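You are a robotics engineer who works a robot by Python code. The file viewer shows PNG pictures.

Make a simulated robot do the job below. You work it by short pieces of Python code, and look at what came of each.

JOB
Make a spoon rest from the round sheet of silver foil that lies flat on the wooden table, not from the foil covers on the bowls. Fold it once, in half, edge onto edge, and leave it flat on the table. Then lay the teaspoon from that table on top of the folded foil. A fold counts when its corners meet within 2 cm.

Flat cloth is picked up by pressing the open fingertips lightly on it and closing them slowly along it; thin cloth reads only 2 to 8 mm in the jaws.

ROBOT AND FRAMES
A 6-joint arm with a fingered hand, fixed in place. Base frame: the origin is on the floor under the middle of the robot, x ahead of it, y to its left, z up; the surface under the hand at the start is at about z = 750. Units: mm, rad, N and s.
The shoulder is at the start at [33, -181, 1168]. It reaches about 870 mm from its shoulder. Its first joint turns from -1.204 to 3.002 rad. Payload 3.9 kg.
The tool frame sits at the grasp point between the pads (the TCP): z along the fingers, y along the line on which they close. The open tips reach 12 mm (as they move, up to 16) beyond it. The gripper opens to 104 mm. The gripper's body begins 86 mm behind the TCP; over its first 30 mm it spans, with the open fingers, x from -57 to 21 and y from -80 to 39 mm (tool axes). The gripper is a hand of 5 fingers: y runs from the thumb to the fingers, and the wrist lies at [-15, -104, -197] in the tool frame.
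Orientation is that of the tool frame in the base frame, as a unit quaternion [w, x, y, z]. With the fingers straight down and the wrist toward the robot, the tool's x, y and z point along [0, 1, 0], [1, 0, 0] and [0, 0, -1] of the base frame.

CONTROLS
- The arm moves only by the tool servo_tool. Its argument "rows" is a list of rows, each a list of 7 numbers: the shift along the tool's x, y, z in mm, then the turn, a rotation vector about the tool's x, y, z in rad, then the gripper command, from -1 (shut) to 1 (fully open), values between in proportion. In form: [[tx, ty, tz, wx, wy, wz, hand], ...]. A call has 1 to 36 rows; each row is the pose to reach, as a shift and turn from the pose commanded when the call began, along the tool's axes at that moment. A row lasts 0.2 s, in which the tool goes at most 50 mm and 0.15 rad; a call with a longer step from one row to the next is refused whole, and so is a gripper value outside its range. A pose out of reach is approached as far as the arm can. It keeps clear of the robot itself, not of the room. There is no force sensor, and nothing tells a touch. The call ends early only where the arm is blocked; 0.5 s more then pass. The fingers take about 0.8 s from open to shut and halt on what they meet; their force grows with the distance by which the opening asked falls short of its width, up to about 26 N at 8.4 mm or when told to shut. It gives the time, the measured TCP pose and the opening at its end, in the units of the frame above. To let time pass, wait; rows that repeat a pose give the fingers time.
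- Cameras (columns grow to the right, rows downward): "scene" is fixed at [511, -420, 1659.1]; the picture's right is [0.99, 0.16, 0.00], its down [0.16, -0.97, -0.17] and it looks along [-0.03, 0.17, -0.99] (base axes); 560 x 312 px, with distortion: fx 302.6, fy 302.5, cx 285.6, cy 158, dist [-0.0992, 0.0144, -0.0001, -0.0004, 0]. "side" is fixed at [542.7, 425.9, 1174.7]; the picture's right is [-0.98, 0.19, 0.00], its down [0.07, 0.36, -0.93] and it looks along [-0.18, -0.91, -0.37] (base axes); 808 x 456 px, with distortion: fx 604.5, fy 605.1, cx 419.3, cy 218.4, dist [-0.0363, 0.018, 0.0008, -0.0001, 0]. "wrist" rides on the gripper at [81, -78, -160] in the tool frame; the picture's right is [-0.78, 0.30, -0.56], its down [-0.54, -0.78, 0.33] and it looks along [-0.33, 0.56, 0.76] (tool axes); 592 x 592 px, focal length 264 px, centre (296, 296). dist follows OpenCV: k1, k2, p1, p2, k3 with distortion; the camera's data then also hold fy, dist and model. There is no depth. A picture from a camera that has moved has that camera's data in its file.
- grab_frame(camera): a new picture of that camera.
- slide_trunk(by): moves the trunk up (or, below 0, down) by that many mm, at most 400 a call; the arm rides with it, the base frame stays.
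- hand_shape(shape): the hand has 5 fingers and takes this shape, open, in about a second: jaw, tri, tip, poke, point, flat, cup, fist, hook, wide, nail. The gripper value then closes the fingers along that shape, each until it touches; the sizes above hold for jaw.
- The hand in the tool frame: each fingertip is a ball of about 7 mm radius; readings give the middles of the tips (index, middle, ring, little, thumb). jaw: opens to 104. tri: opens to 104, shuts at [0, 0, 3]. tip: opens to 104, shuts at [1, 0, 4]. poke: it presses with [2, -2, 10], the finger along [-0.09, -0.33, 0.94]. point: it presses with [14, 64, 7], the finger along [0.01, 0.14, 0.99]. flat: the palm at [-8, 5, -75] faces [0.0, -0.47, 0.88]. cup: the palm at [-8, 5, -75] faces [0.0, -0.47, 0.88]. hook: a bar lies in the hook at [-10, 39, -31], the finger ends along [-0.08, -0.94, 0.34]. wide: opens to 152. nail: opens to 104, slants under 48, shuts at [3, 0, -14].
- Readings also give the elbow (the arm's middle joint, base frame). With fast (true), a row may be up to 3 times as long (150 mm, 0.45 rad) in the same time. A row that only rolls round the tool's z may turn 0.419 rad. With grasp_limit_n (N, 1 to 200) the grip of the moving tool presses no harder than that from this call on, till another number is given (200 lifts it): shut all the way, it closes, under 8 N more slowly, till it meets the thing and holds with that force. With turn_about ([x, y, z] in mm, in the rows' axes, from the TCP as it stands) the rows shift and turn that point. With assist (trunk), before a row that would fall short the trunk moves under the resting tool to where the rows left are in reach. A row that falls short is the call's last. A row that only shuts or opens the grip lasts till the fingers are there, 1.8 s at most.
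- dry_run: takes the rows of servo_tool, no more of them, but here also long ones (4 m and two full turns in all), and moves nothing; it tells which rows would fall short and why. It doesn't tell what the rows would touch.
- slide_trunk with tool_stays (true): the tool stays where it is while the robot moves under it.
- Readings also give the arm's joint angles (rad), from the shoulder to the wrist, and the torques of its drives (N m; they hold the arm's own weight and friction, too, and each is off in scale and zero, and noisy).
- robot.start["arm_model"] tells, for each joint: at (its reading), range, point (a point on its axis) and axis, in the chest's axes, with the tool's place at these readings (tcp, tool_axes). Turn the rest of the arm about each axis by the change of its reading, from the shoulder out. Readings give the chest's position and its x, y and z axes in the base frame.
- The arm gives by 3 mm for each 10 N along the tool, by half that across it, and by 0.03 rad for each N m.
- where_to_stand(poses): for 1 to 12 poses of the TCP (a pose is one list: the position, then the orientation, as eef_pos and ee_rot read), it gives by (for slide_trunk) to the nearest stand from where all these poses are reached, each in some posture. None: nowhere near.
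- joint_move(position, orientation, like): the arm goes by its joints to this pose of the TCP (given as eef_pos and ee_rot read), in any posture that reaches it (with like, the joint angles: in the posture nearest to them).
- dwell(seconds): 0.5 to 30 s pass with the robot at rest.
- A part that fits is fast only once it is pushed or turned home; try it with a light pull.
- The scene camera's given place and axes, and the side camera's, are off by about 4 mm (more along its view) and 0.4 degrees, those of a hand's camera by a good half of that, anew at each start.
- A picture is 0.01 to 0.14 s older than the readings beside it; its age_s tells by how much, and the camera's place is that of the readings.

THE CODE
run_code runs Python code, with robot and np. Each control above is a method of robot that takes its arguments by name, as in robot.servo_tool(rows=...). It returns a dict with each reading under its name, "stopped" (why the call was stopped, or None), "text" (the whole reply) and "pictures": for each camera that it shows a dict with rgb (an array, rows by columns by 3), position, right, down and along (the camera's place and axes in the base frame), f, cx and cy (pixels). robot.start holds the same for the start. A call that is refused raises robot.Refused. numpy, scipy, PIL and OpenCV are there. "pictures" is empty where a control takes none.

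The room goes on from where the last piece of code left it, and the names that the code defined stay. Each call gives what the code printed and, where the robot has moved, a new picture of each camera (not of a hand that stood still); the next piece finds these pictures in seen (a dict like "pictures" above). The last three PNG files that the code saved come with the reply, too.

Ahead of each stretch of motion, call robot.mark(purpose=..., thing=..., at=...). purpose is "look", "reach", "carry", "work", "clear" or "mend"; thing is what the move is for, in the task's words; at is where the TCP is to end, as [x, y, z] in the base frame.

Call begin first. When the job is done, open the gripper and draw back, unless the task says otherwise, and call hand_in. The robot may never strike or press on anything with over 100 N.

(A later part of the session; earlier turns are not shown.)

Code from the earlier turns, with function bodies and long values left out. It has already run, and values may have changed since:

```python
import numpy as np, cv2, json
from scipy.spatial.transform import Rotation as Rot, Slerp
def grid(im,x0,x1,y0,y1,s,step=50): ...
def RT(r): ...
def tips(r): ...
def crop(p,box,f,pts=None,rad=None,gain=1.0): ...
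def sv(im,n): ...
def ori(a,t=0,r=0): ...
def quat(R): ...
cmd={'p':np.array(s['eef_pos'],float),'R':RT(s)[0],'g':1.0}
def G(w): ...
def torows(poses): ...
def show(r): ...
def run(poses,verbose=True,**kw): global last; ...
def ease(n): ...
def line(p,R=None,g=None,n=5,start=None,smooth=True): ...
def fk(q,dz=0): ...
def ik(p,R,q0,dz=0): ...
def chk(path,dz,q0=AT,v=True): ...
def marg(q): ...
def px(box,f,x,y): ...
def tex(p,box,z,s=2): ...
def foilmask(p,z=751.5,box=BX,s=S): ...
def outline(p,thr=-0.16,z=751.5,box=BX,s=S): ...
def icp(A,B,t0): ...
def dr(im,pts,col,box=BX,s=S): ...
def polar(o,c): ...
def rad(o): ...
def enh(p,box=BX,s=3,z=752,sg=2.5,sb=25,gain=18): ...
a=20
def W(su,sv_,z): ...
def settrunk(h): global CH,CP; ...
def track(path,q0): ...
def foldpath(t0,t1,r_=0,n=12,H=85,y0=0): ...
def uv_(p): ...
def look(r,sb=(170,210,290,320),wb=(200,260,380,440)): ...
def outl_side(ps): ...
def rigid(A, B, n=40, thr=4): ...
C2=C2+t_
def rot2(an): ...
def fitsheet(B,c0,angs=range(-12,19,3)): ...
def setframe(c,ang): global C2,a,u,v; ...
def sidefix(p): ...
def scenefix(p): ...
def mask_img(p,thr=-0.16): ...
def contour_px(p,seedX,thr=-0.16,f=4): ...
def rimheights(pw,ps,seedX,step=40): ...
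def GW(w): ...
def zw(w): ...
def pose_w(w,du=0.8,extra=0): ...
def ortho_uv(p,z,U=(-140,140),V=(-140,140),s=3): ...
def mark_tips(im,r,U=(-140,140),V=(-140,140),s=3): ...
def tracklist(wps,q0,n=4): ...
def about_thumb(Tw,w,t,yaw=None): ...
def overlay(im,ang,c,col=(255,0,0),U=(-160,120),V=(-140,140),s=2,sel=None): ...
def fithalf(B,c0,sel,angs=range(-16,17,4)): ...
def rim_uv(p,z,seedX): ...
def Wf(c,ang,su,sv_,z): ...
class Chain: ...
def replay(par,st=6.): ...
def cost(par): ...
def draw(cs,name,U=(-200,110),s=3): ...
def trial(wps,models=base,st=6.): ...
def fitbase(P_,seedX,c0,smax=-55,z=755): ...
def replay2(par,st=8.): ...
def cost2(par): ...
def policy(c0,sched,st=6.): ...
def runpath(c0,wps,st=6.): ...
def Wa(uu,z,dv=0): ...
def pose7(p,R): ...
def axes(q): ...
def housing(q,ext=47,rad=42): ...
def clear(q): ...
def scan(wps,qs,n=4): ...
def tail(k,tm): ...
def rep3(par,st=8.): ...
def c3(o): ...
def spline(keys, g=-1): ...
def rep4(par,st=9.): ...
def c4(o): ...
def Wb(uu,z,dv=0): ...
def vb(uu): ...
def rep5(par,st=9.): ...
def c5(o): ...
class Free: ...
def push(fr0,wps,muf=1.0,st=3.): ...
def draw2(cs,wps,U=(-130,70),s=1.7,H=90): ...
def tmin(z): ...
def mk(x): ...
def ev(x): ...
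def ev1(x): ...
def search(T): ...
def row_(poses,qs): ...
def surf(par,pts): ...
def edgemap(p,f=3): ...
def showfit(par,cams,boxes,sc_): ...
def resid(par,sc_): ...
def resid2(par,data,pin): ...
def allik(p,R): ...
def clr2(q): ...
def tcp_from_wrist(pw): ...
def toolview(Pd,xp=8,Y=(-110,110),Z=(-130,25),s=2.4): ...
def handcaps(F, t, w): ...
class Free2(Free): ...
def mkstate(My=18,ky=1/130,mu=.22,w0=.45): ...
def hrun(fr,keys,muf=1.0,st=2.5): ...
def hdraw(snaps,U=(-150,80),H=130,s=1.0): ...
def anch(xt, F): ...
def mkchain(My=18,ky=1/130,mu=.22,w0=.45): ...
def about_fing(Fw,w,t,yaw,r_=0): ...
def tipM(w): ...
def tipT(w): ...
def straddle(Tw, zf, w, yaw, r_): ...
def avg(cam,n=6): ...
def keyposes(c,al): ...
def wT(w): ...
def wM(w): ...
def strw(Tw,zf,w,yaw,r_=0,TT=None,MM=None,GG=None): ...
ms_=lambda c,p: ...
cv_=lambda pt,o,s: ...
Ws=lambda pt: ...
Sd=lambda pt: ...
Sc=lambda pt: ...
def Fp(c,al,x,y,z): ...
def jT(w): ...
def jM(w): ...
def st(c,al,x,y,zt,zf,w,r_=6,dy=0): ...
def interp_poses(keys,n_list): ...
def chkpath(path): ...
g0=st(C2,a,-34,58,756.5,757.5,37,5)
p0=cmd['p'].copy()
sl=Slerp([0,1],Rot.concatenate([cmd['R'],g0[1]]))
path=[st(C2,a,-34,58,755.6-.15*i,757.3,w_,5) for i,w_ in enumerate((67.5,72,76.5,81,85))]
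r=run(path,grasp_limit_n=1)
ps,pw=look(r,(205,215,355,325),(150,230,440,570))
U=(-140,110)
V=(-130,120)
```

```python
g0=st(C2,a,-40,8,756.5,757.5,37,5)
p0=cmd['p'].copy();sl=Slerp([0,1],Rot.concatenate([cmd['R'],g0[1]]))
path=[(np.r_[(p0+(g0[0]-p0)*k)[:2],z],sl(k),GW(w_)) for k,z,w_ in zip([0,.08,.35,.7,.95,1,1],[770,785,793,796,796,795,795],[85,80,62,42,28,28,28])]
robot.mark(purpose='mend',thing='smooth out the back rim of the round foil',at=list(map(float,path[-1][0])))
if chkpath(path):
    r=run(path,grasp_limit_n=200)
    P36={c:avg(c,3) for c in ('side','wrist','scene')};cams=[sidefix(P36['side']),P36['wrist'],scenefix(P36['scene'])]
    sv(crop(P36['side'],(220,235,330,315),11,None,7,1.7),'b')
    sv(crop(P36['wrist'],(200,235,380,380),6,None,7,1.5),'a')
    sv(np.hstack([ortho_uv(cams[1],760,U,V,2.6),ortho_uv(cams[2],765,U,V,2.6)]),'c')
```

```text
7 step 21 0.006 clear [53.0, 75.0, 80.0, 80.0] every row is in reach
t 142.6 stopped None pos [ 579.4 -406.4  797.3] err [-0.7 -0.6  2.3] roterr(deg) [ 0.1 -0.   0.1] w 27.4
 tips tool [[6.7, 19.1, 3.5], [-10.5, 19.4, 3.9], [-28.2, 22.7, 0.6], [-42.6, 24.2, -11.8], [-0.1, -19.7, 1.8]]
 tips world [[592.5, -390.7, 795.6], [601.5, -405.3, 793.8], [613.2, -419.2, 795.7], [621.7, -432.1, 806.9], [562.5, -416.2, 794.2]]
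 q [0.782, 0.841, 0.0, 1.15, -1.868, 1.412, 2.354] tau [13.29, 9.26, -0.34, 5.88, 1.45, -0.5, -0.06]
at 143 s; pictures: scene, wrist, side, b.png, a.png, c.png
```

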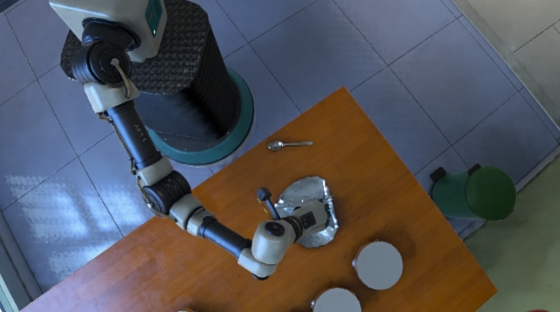

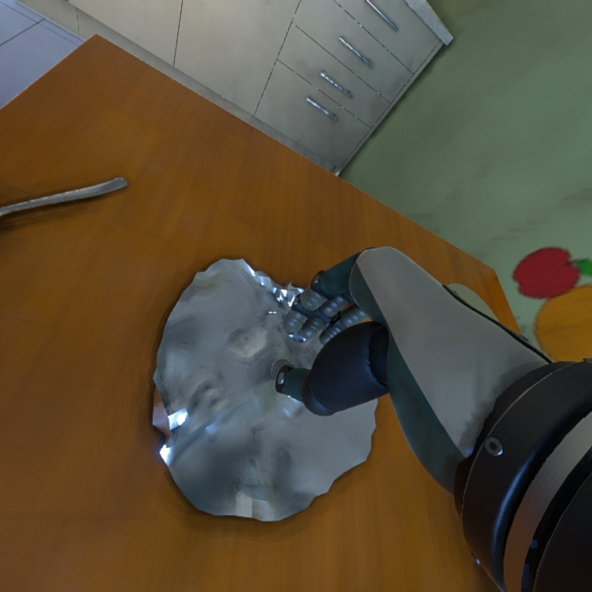

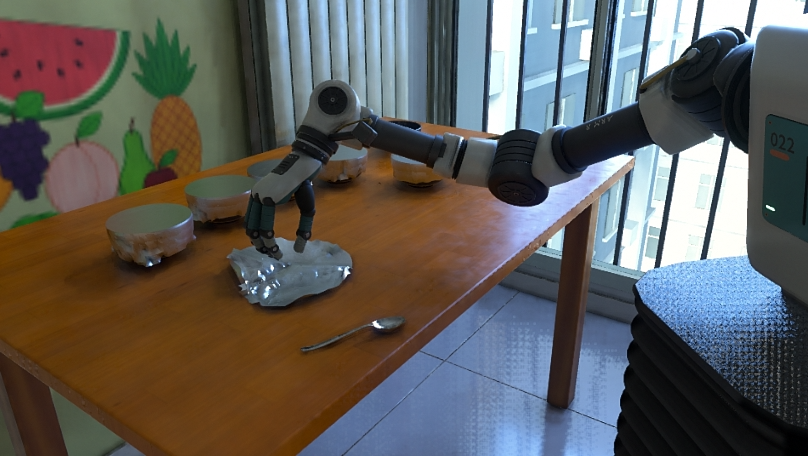

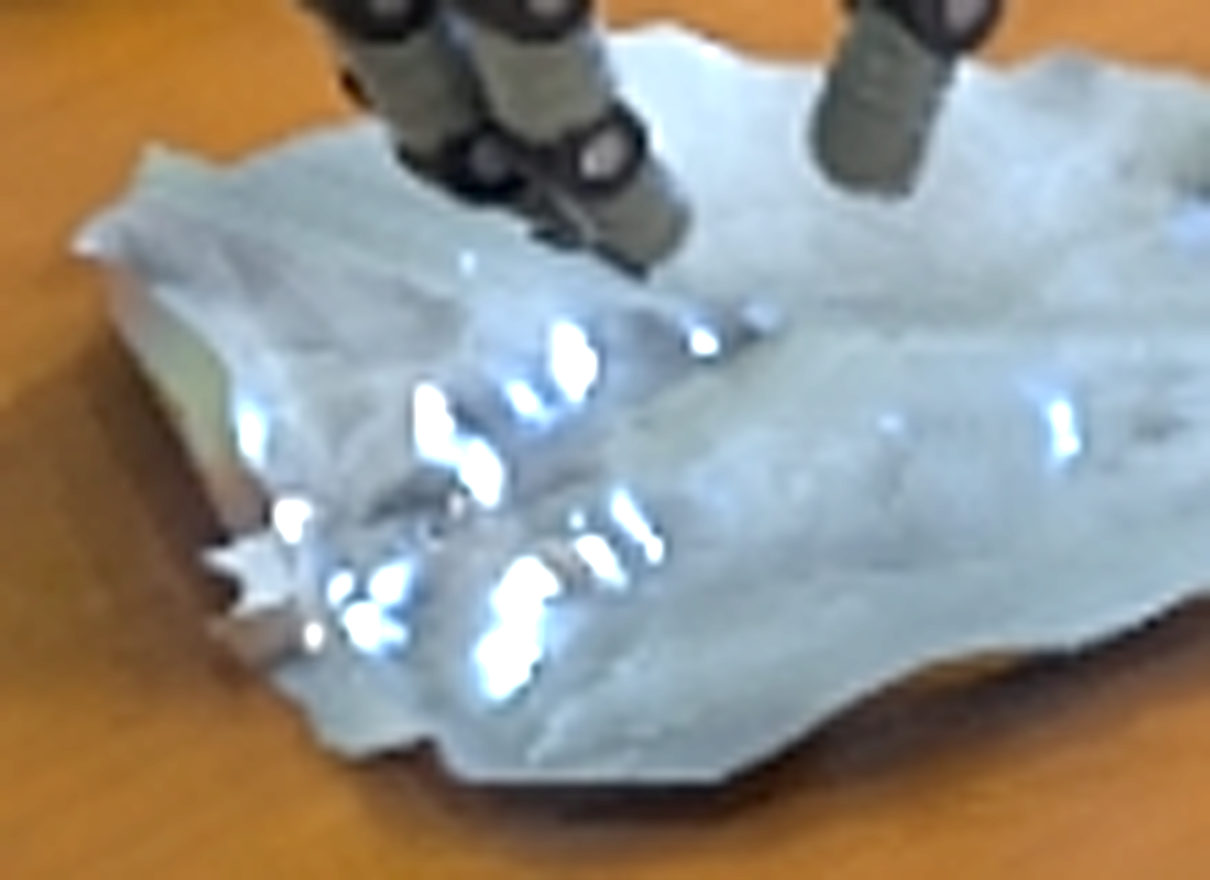

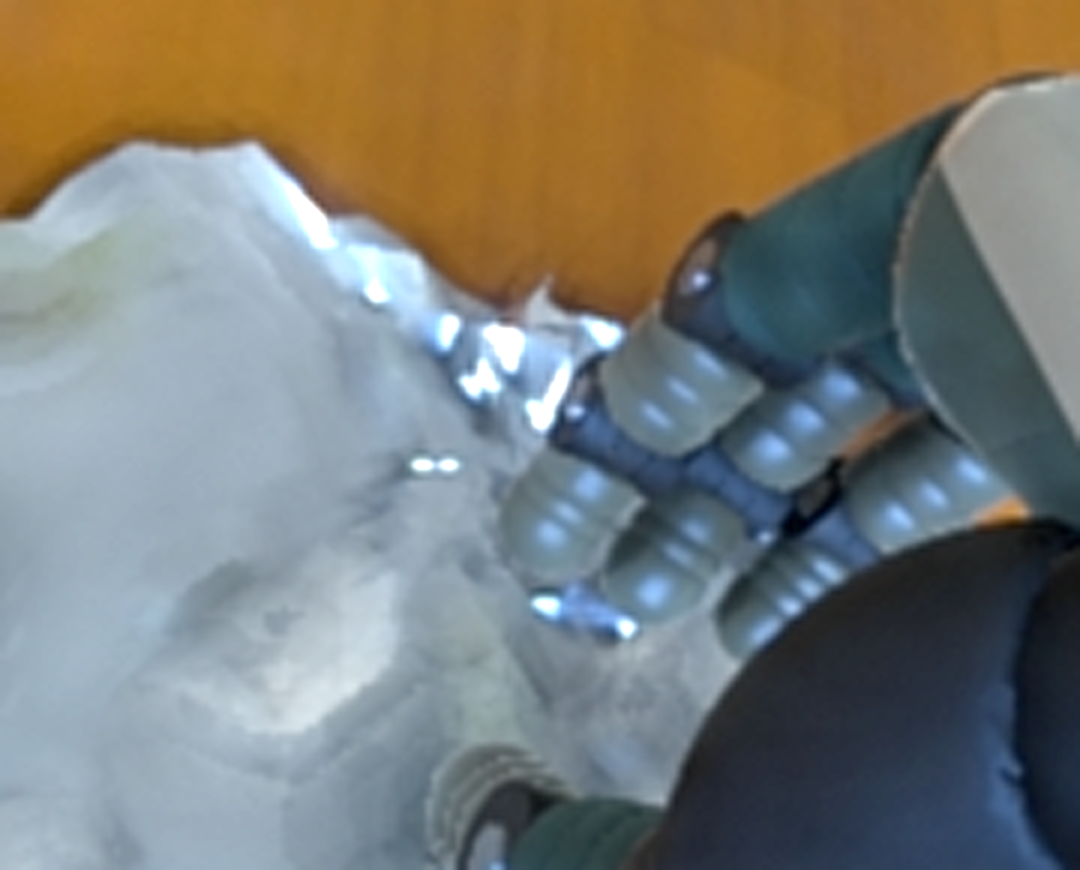

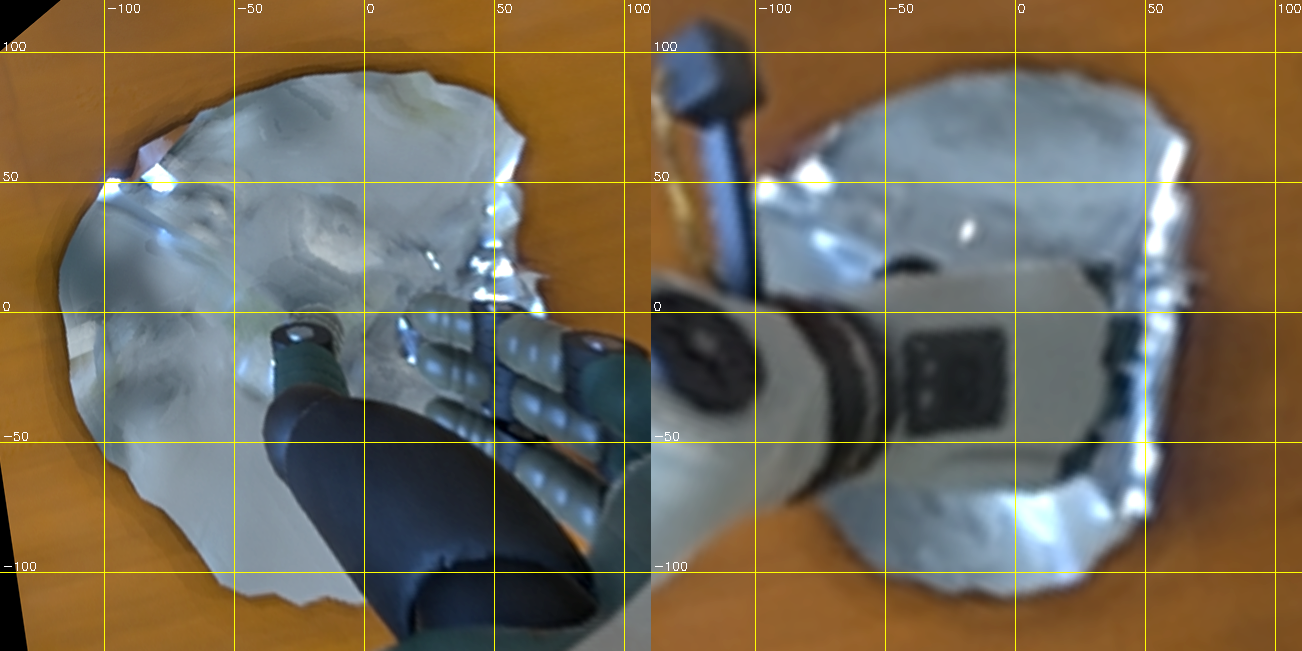

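```python
def stroke(x,y,w0,w1,dy=0,r_=6,zf=757.3,n=None,z0=778,dzt=1.3):
    g0=st(C2,a,x,y,756.4,zf,w0,r_,dy)
    p0=cmd['p'].copy();sl=Slerp([0,1],Rot.concatenate([cmd['R'],g0[1]]))
    path=[(np.r_[(p0+(g0[0]-p0)*k)[:2],z],sl(k),GW(w_)) for k,z,w_ in zip([.35,.8,1,1,1],[(p0[2]+z0)/2+3,z0,770,763,g0[0][2]],[w0-4,w0-4,w0-4,w0,w0])]
    n=n or int((w1-w0)/5.5)
    path+=[st(C2,a,x,y,756.4-dzt*(i+1)/n,zf,w_,r_,dy) for i,w_ in enumerate(np.linspace(w0,w1,n+1)[1:])]
    return path
def lookall(sb=(205,215,355,325),U=(-140,110),V=(-130,120)):
    Pn={c:avg(c,2) for c in ('side','wrist','scene')}
    sv(crop(Pn['side'],sb,int(1100/(sb[2]-sb[0])),None,7,1.7),'a')
    sv(np.hstack([ortho_uv(Pn['wrist'],760,U,V,2.6),ortho_uv(scenefix(Pn['scene']),762,U,V,2.6)]),'c');return Pn
path=stroke(-30,16,37,96)
if chkpath(path):
    robot.mark(purpose='mend',thing='smooth out the back rim of the round foil',at=list(map(float,path[-1][0])))
    r=run(path,grasp_limit_n=1);print(uv_(tips(r)).round(1));P37=lookall()
```

```text
15 step 13 0.008 clear [77.0, 66.0, 65.0, 65.0, 66.0, 67.0] every row is in reach
t 146.0 stopped None pos [ 608.7 -377.3  761.3] err [-1.7  1.8  3.8] roterr(deg) [0.  0.1 0.3] w 101.4
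 tips tool [[6.6, 48.4, 5.4], [-11.3, 55.1, 4.3], [-28.1, 54.5, 0.0], [-43.6, 53.3, -16.1], [0.3, -59.8, 0.8]]
 tips world [[647.0, -346.7, 758.6], [661.9, -358.7, 758.1], [669.9, -373.9, 760.5], [677.0, -389.6, 774.8], [556.9, -407.1, 758.1]]
 q [0.853, 0.707, 0.0, 1.028, -2.007, 1.396, 2.306] tau [13.45, 6.18, -0.39, 4.74, 1.13, -0.5, -0.11]
[[ 74.2  24.5 758.6]
 [ 81.    6.6 758.1]
 [ 80.4 -10.5 760.5]
 [ 78.7 -27.7 774.8]
 [-34.   17.2 758.1]]
at 146 s; pictures: scene, wrist, side, a.png, c.png
```

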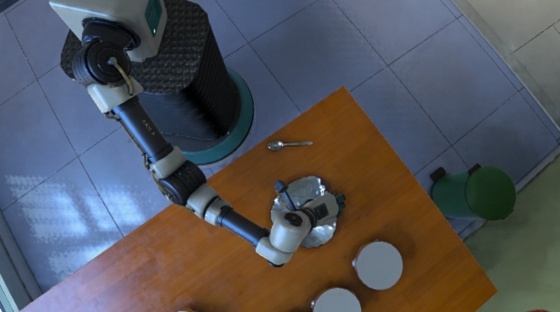

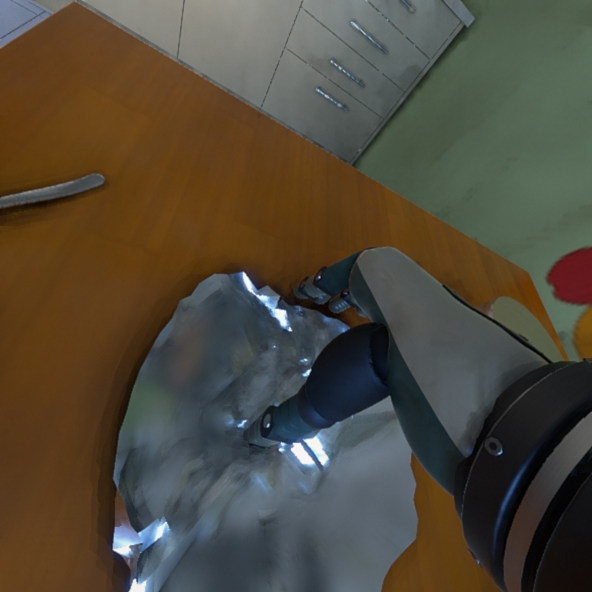

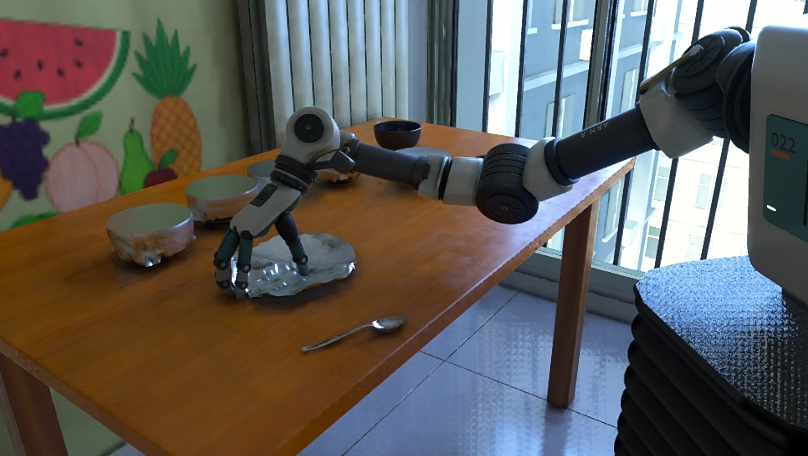

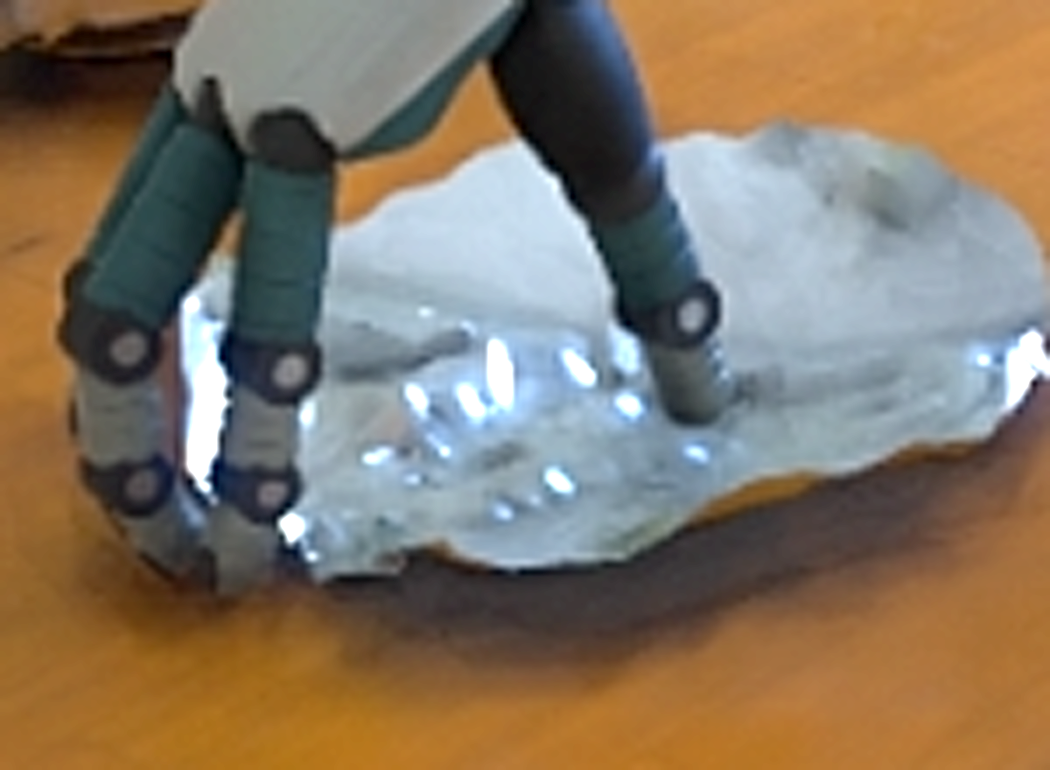

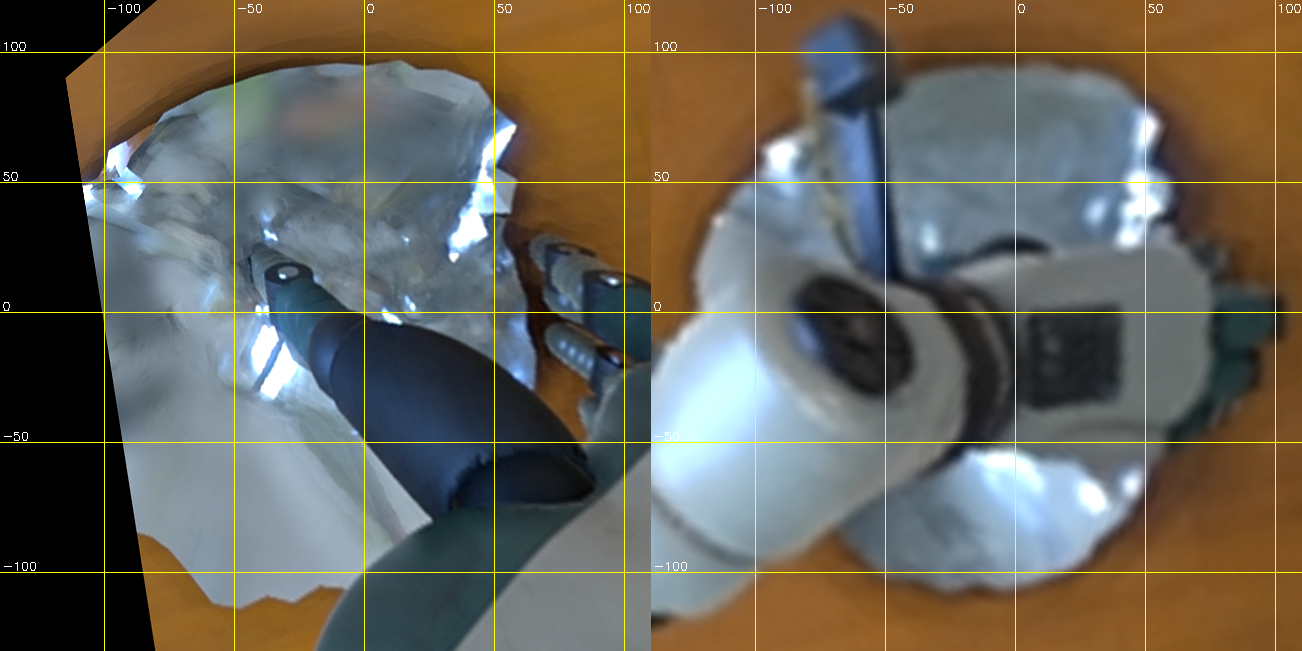

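```python
g0=st(C2,a,-32,-22,756.5,757.5,37,6,-8)
p0=cmd['p'].copy();sl=Slerp([0,1],Rot.concatenate([cmd['R'],g0[1]]))
path=[(np.r_[(p0+(g0[0]-p0)*k)[:2],z],sl(k),GW(w_)) for k,z,w_ in zip([0,.05,.3,.68,.95,1,1],[772,790,799,802,801,800,800],[96,92,70,46,28,28,28])]
robot.mark(purpose='mend',thing='smooth out the back rim of the round foil',at=list(map(float,path[-1][0])))
if chkpath(path):
    r=run(path,grasp_limit_n=200);P38=lookall((215,220,365,320))
```

```text
7 step 20 0.054 clear [71.0, 87.0, 90.0, 90.0] every row is in reach
t 148.2 stopped None pos [ 602.  -432.9  799.9] err [-1.6 -1.9 -0.1] roterr(deg) [0.2 0.1 0.2] w 30.9
 tips tool [[6.8, 21.1, 2.6], [-10.8, 20.4, 2.6], [-27.6, 22.5, -0.9], [-43.3, 24.1, -11.7], [1.4, -17.8, 1.9]]
 tips world [[618.9, -418.4, 799.5], [625.0, -434.8, 797.5], [633.3, -449.9, 799.3], [640.6, -465.0, 808.5], [585.1, -438.1, 797.0]]
 q [0.852, 0.829, 0.0, 1.044, -1.93, 1.365, 2.407] tau [14.69, 9.12, -0.42, 5.71, 1.54, -0.48, -0.14]
at 148 s; pictures: scene, wrist, side, a.png, c.png
```

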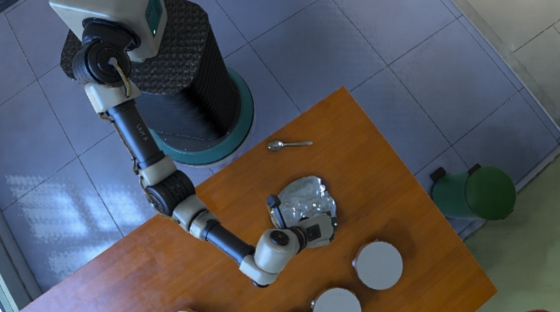

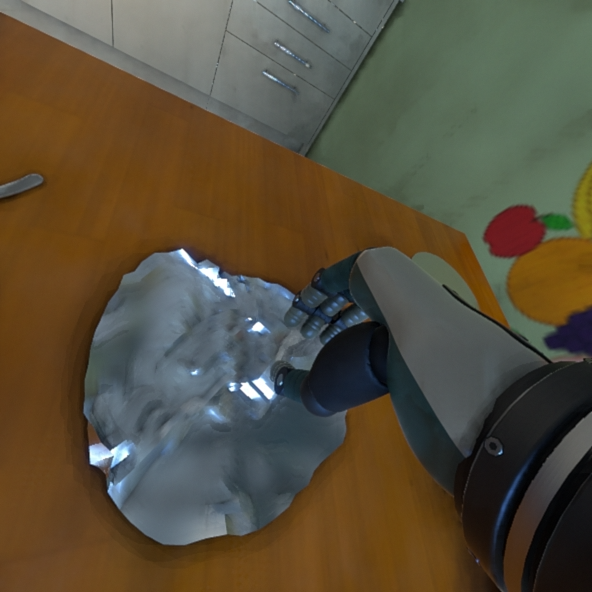

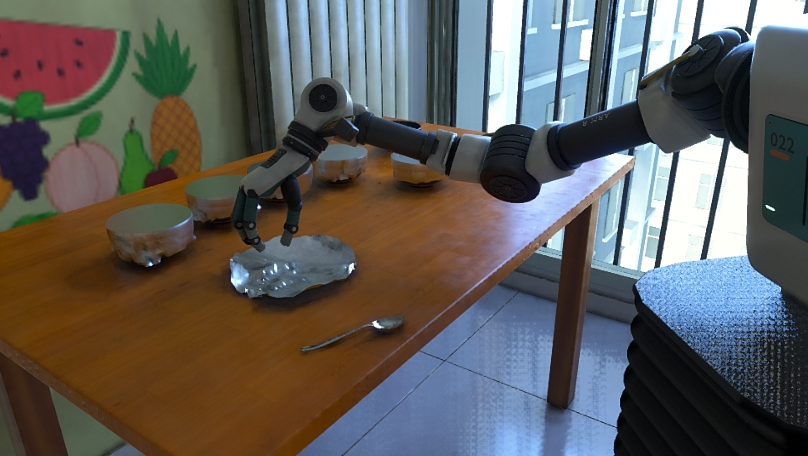

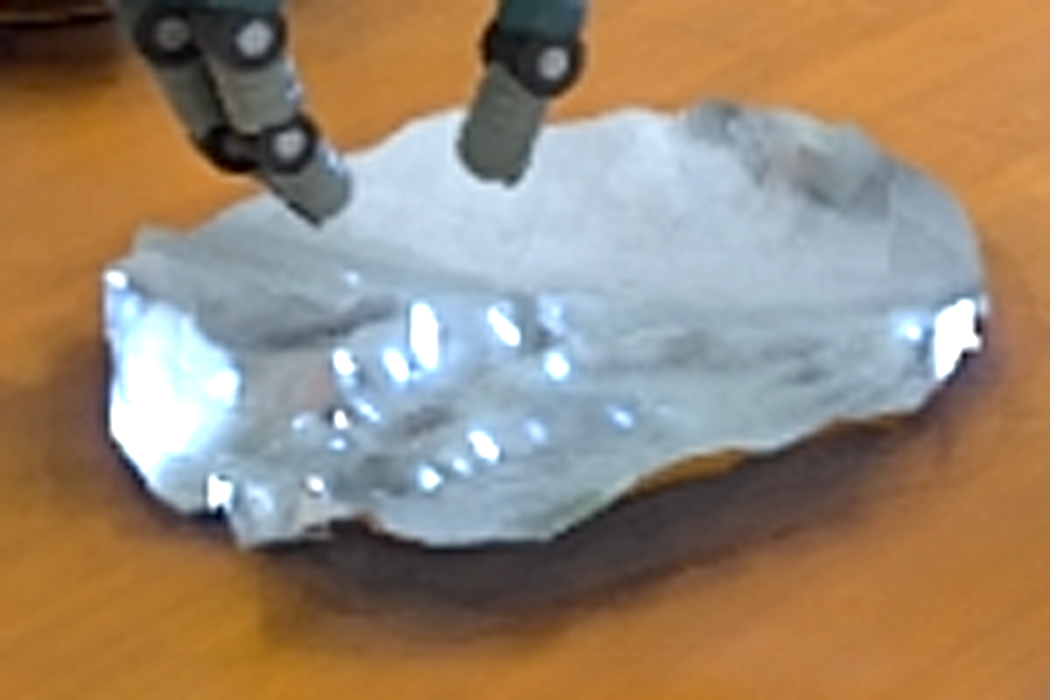

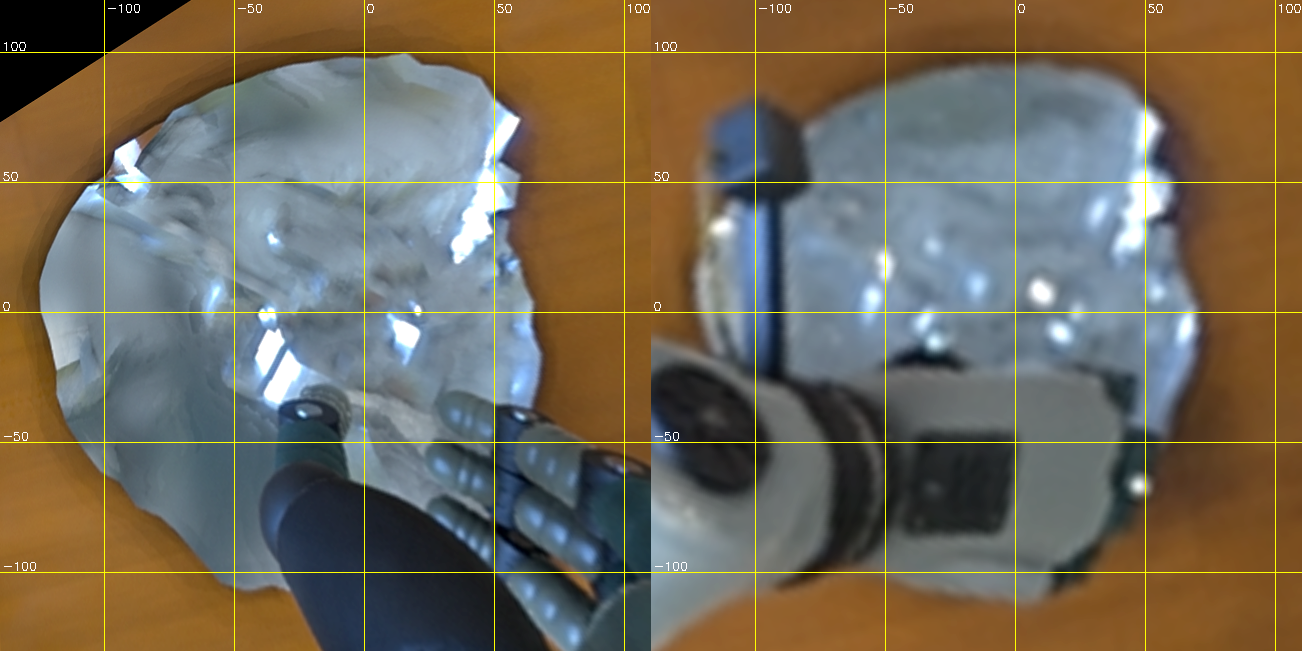

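```python
Pn={c:avg(c,4) for c in ('side','wrist','scene')}
sv(np.array(Pn['side']['rgb']),'a')
sv(cv2.resize(Pn['scene']['rgb'],None,fx=2,fy=2,interpolation=cv2.INTER_CUBIC),'b')
sv(cv2.resize(Pn['wrist']['rgb'],None,fx=1.6,fy=1.6,interpolation=cv2.INTER_CUBIC),'c')
print(cmd['p'],C2,a)
print(robot.start['text'][:3000])
```

```text
[ 603.6 -431.   800. ] [ 595. -405.] 30.0
clock: 0.0
eef_pos: [504.0, -345.5, 956.1]
ee_rot: [-0.001, 0.707, 0.707, -0.001]
grip_width: 103.6
shape: jaw
fingertips: [[6.0, 57.0, 2.6], [-11.9, 59.2, 4.2], [-28.2, 58.9, -0.3], [-42.7, 56.5, -18.8], [-0.2, -59.8, 2.3]]
joint angles: [-0.4, 2.147, 0.0, 2.136, 0.883, -0.478, 1.365]
joint torques: [11.26, 8.2, -0.33, -4.17, -0.35, 0.07, -0.1]
elbow: [144.3, -457.3, 1312.4]
trunk travel left (down, up): [-275.0, 182.0]
chest position: [-5.5, -3.9, 1169.8]
chest axes: [[0.996, 0.0005, -0.0894], [-0.0002, 1.0, 0.0036], [0.0894, -0.0035, 0.996]]
at 148 s; pictures: a.png, b.png, c.png
```

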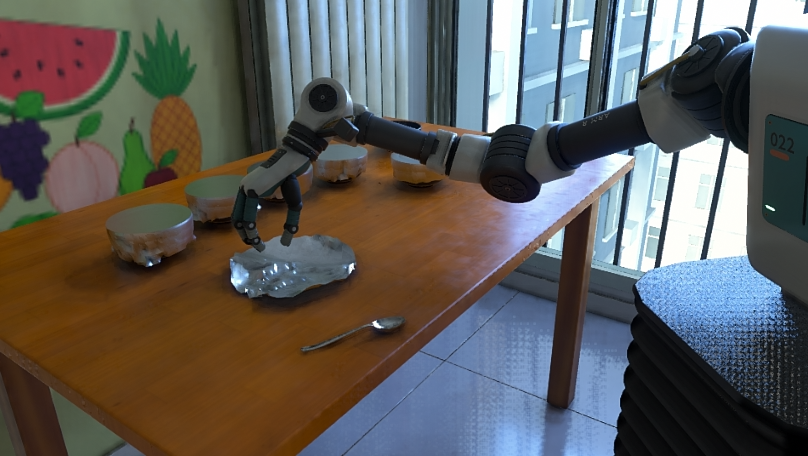

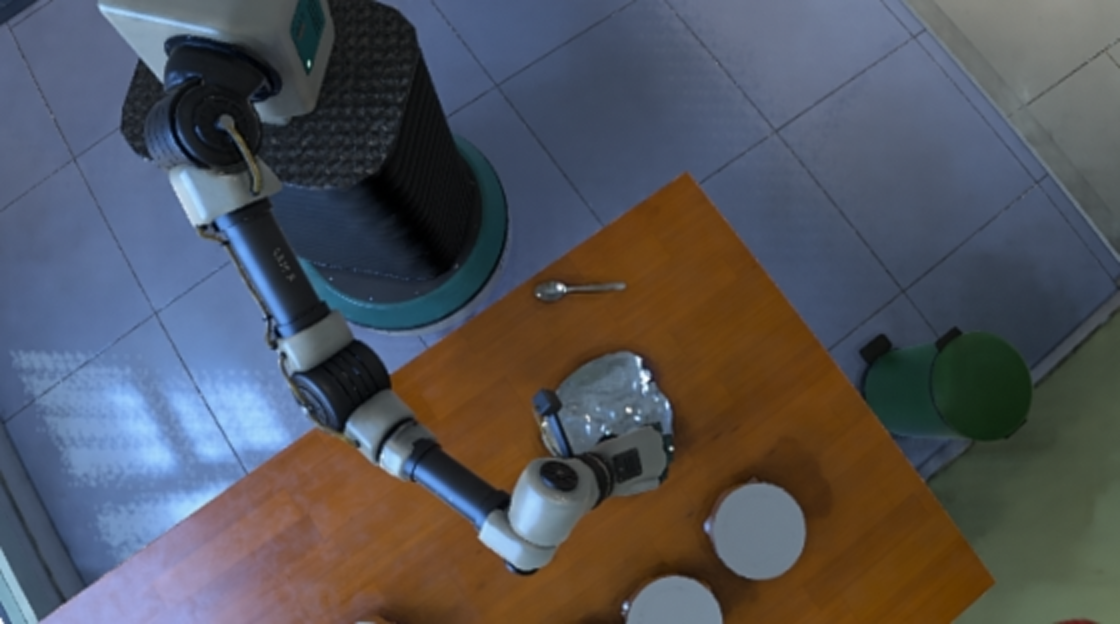

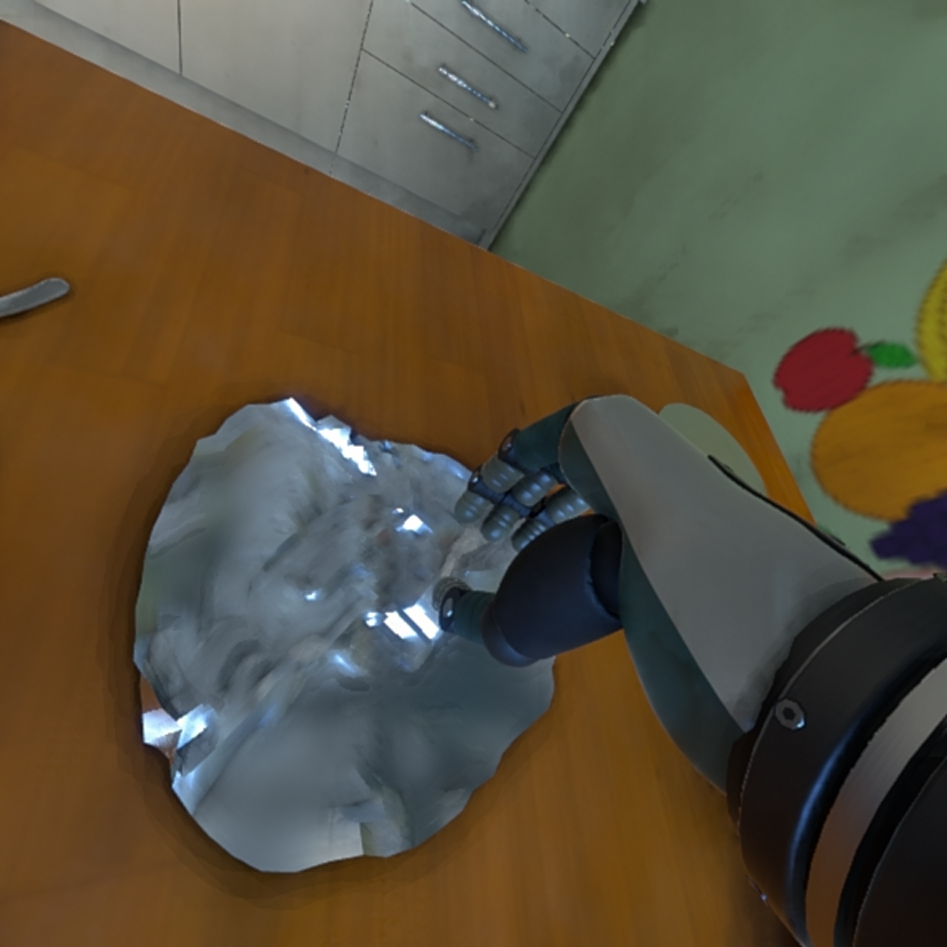

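```python
P39=lookall((220,215,370,315))
sv(crop(P39['wrist'],(70,235,370,560),3,None,7,1.3),'b')
print(P39['wrist']['position'])
print(robot.start['arm_model'])
```

```text
[ 495.  -406.1  959.7]
{'at': [-0.40003, 2.14623, 0.0, 2.13576, 0.88314, -0.47822, 1.36555], 'range': [[-1.15192, 2.96706], [-0.40143, 2.56563], [0.0, 0.0], [0.03491, 2.51327], [-2.86234, 2.86234], [-2.00713, 2.00713], [-3.00197, 3.00197]], 'point': [[38.5, -107.4, 1.4], [38.5, -177.1, 1.6], [59.4, -260.3, 51.7], [135.8, -454.2, 157.0], [220.4, -432.1, 105.5], [402.3, -352.3, 22.8], [439.2, -352.6, -17.9]], 'axis': [[-0.0003, -1.0, 0.0035], [-0.9215, 0.0017, 0.3884], [0.0, 0.0, 0.0], [0.326, 0.5469, 0.7711], [0.6653, 0.4468, -0.5981], [0.726, -0.2, 0.658], [0.6709, -0.0046, -0.7416]], 'slides': [False, False, False, False, False, False, False], 'tcp': [524.0, -338.5, -164.4], 'tool_axes': [[0.0002, 1.0, -0.0061], [0.996, 0.0003, 0.0895], [0.0895, -0.0061, -0.996]]}
at 148 s; pictures: a.png, c.png, b.png
```

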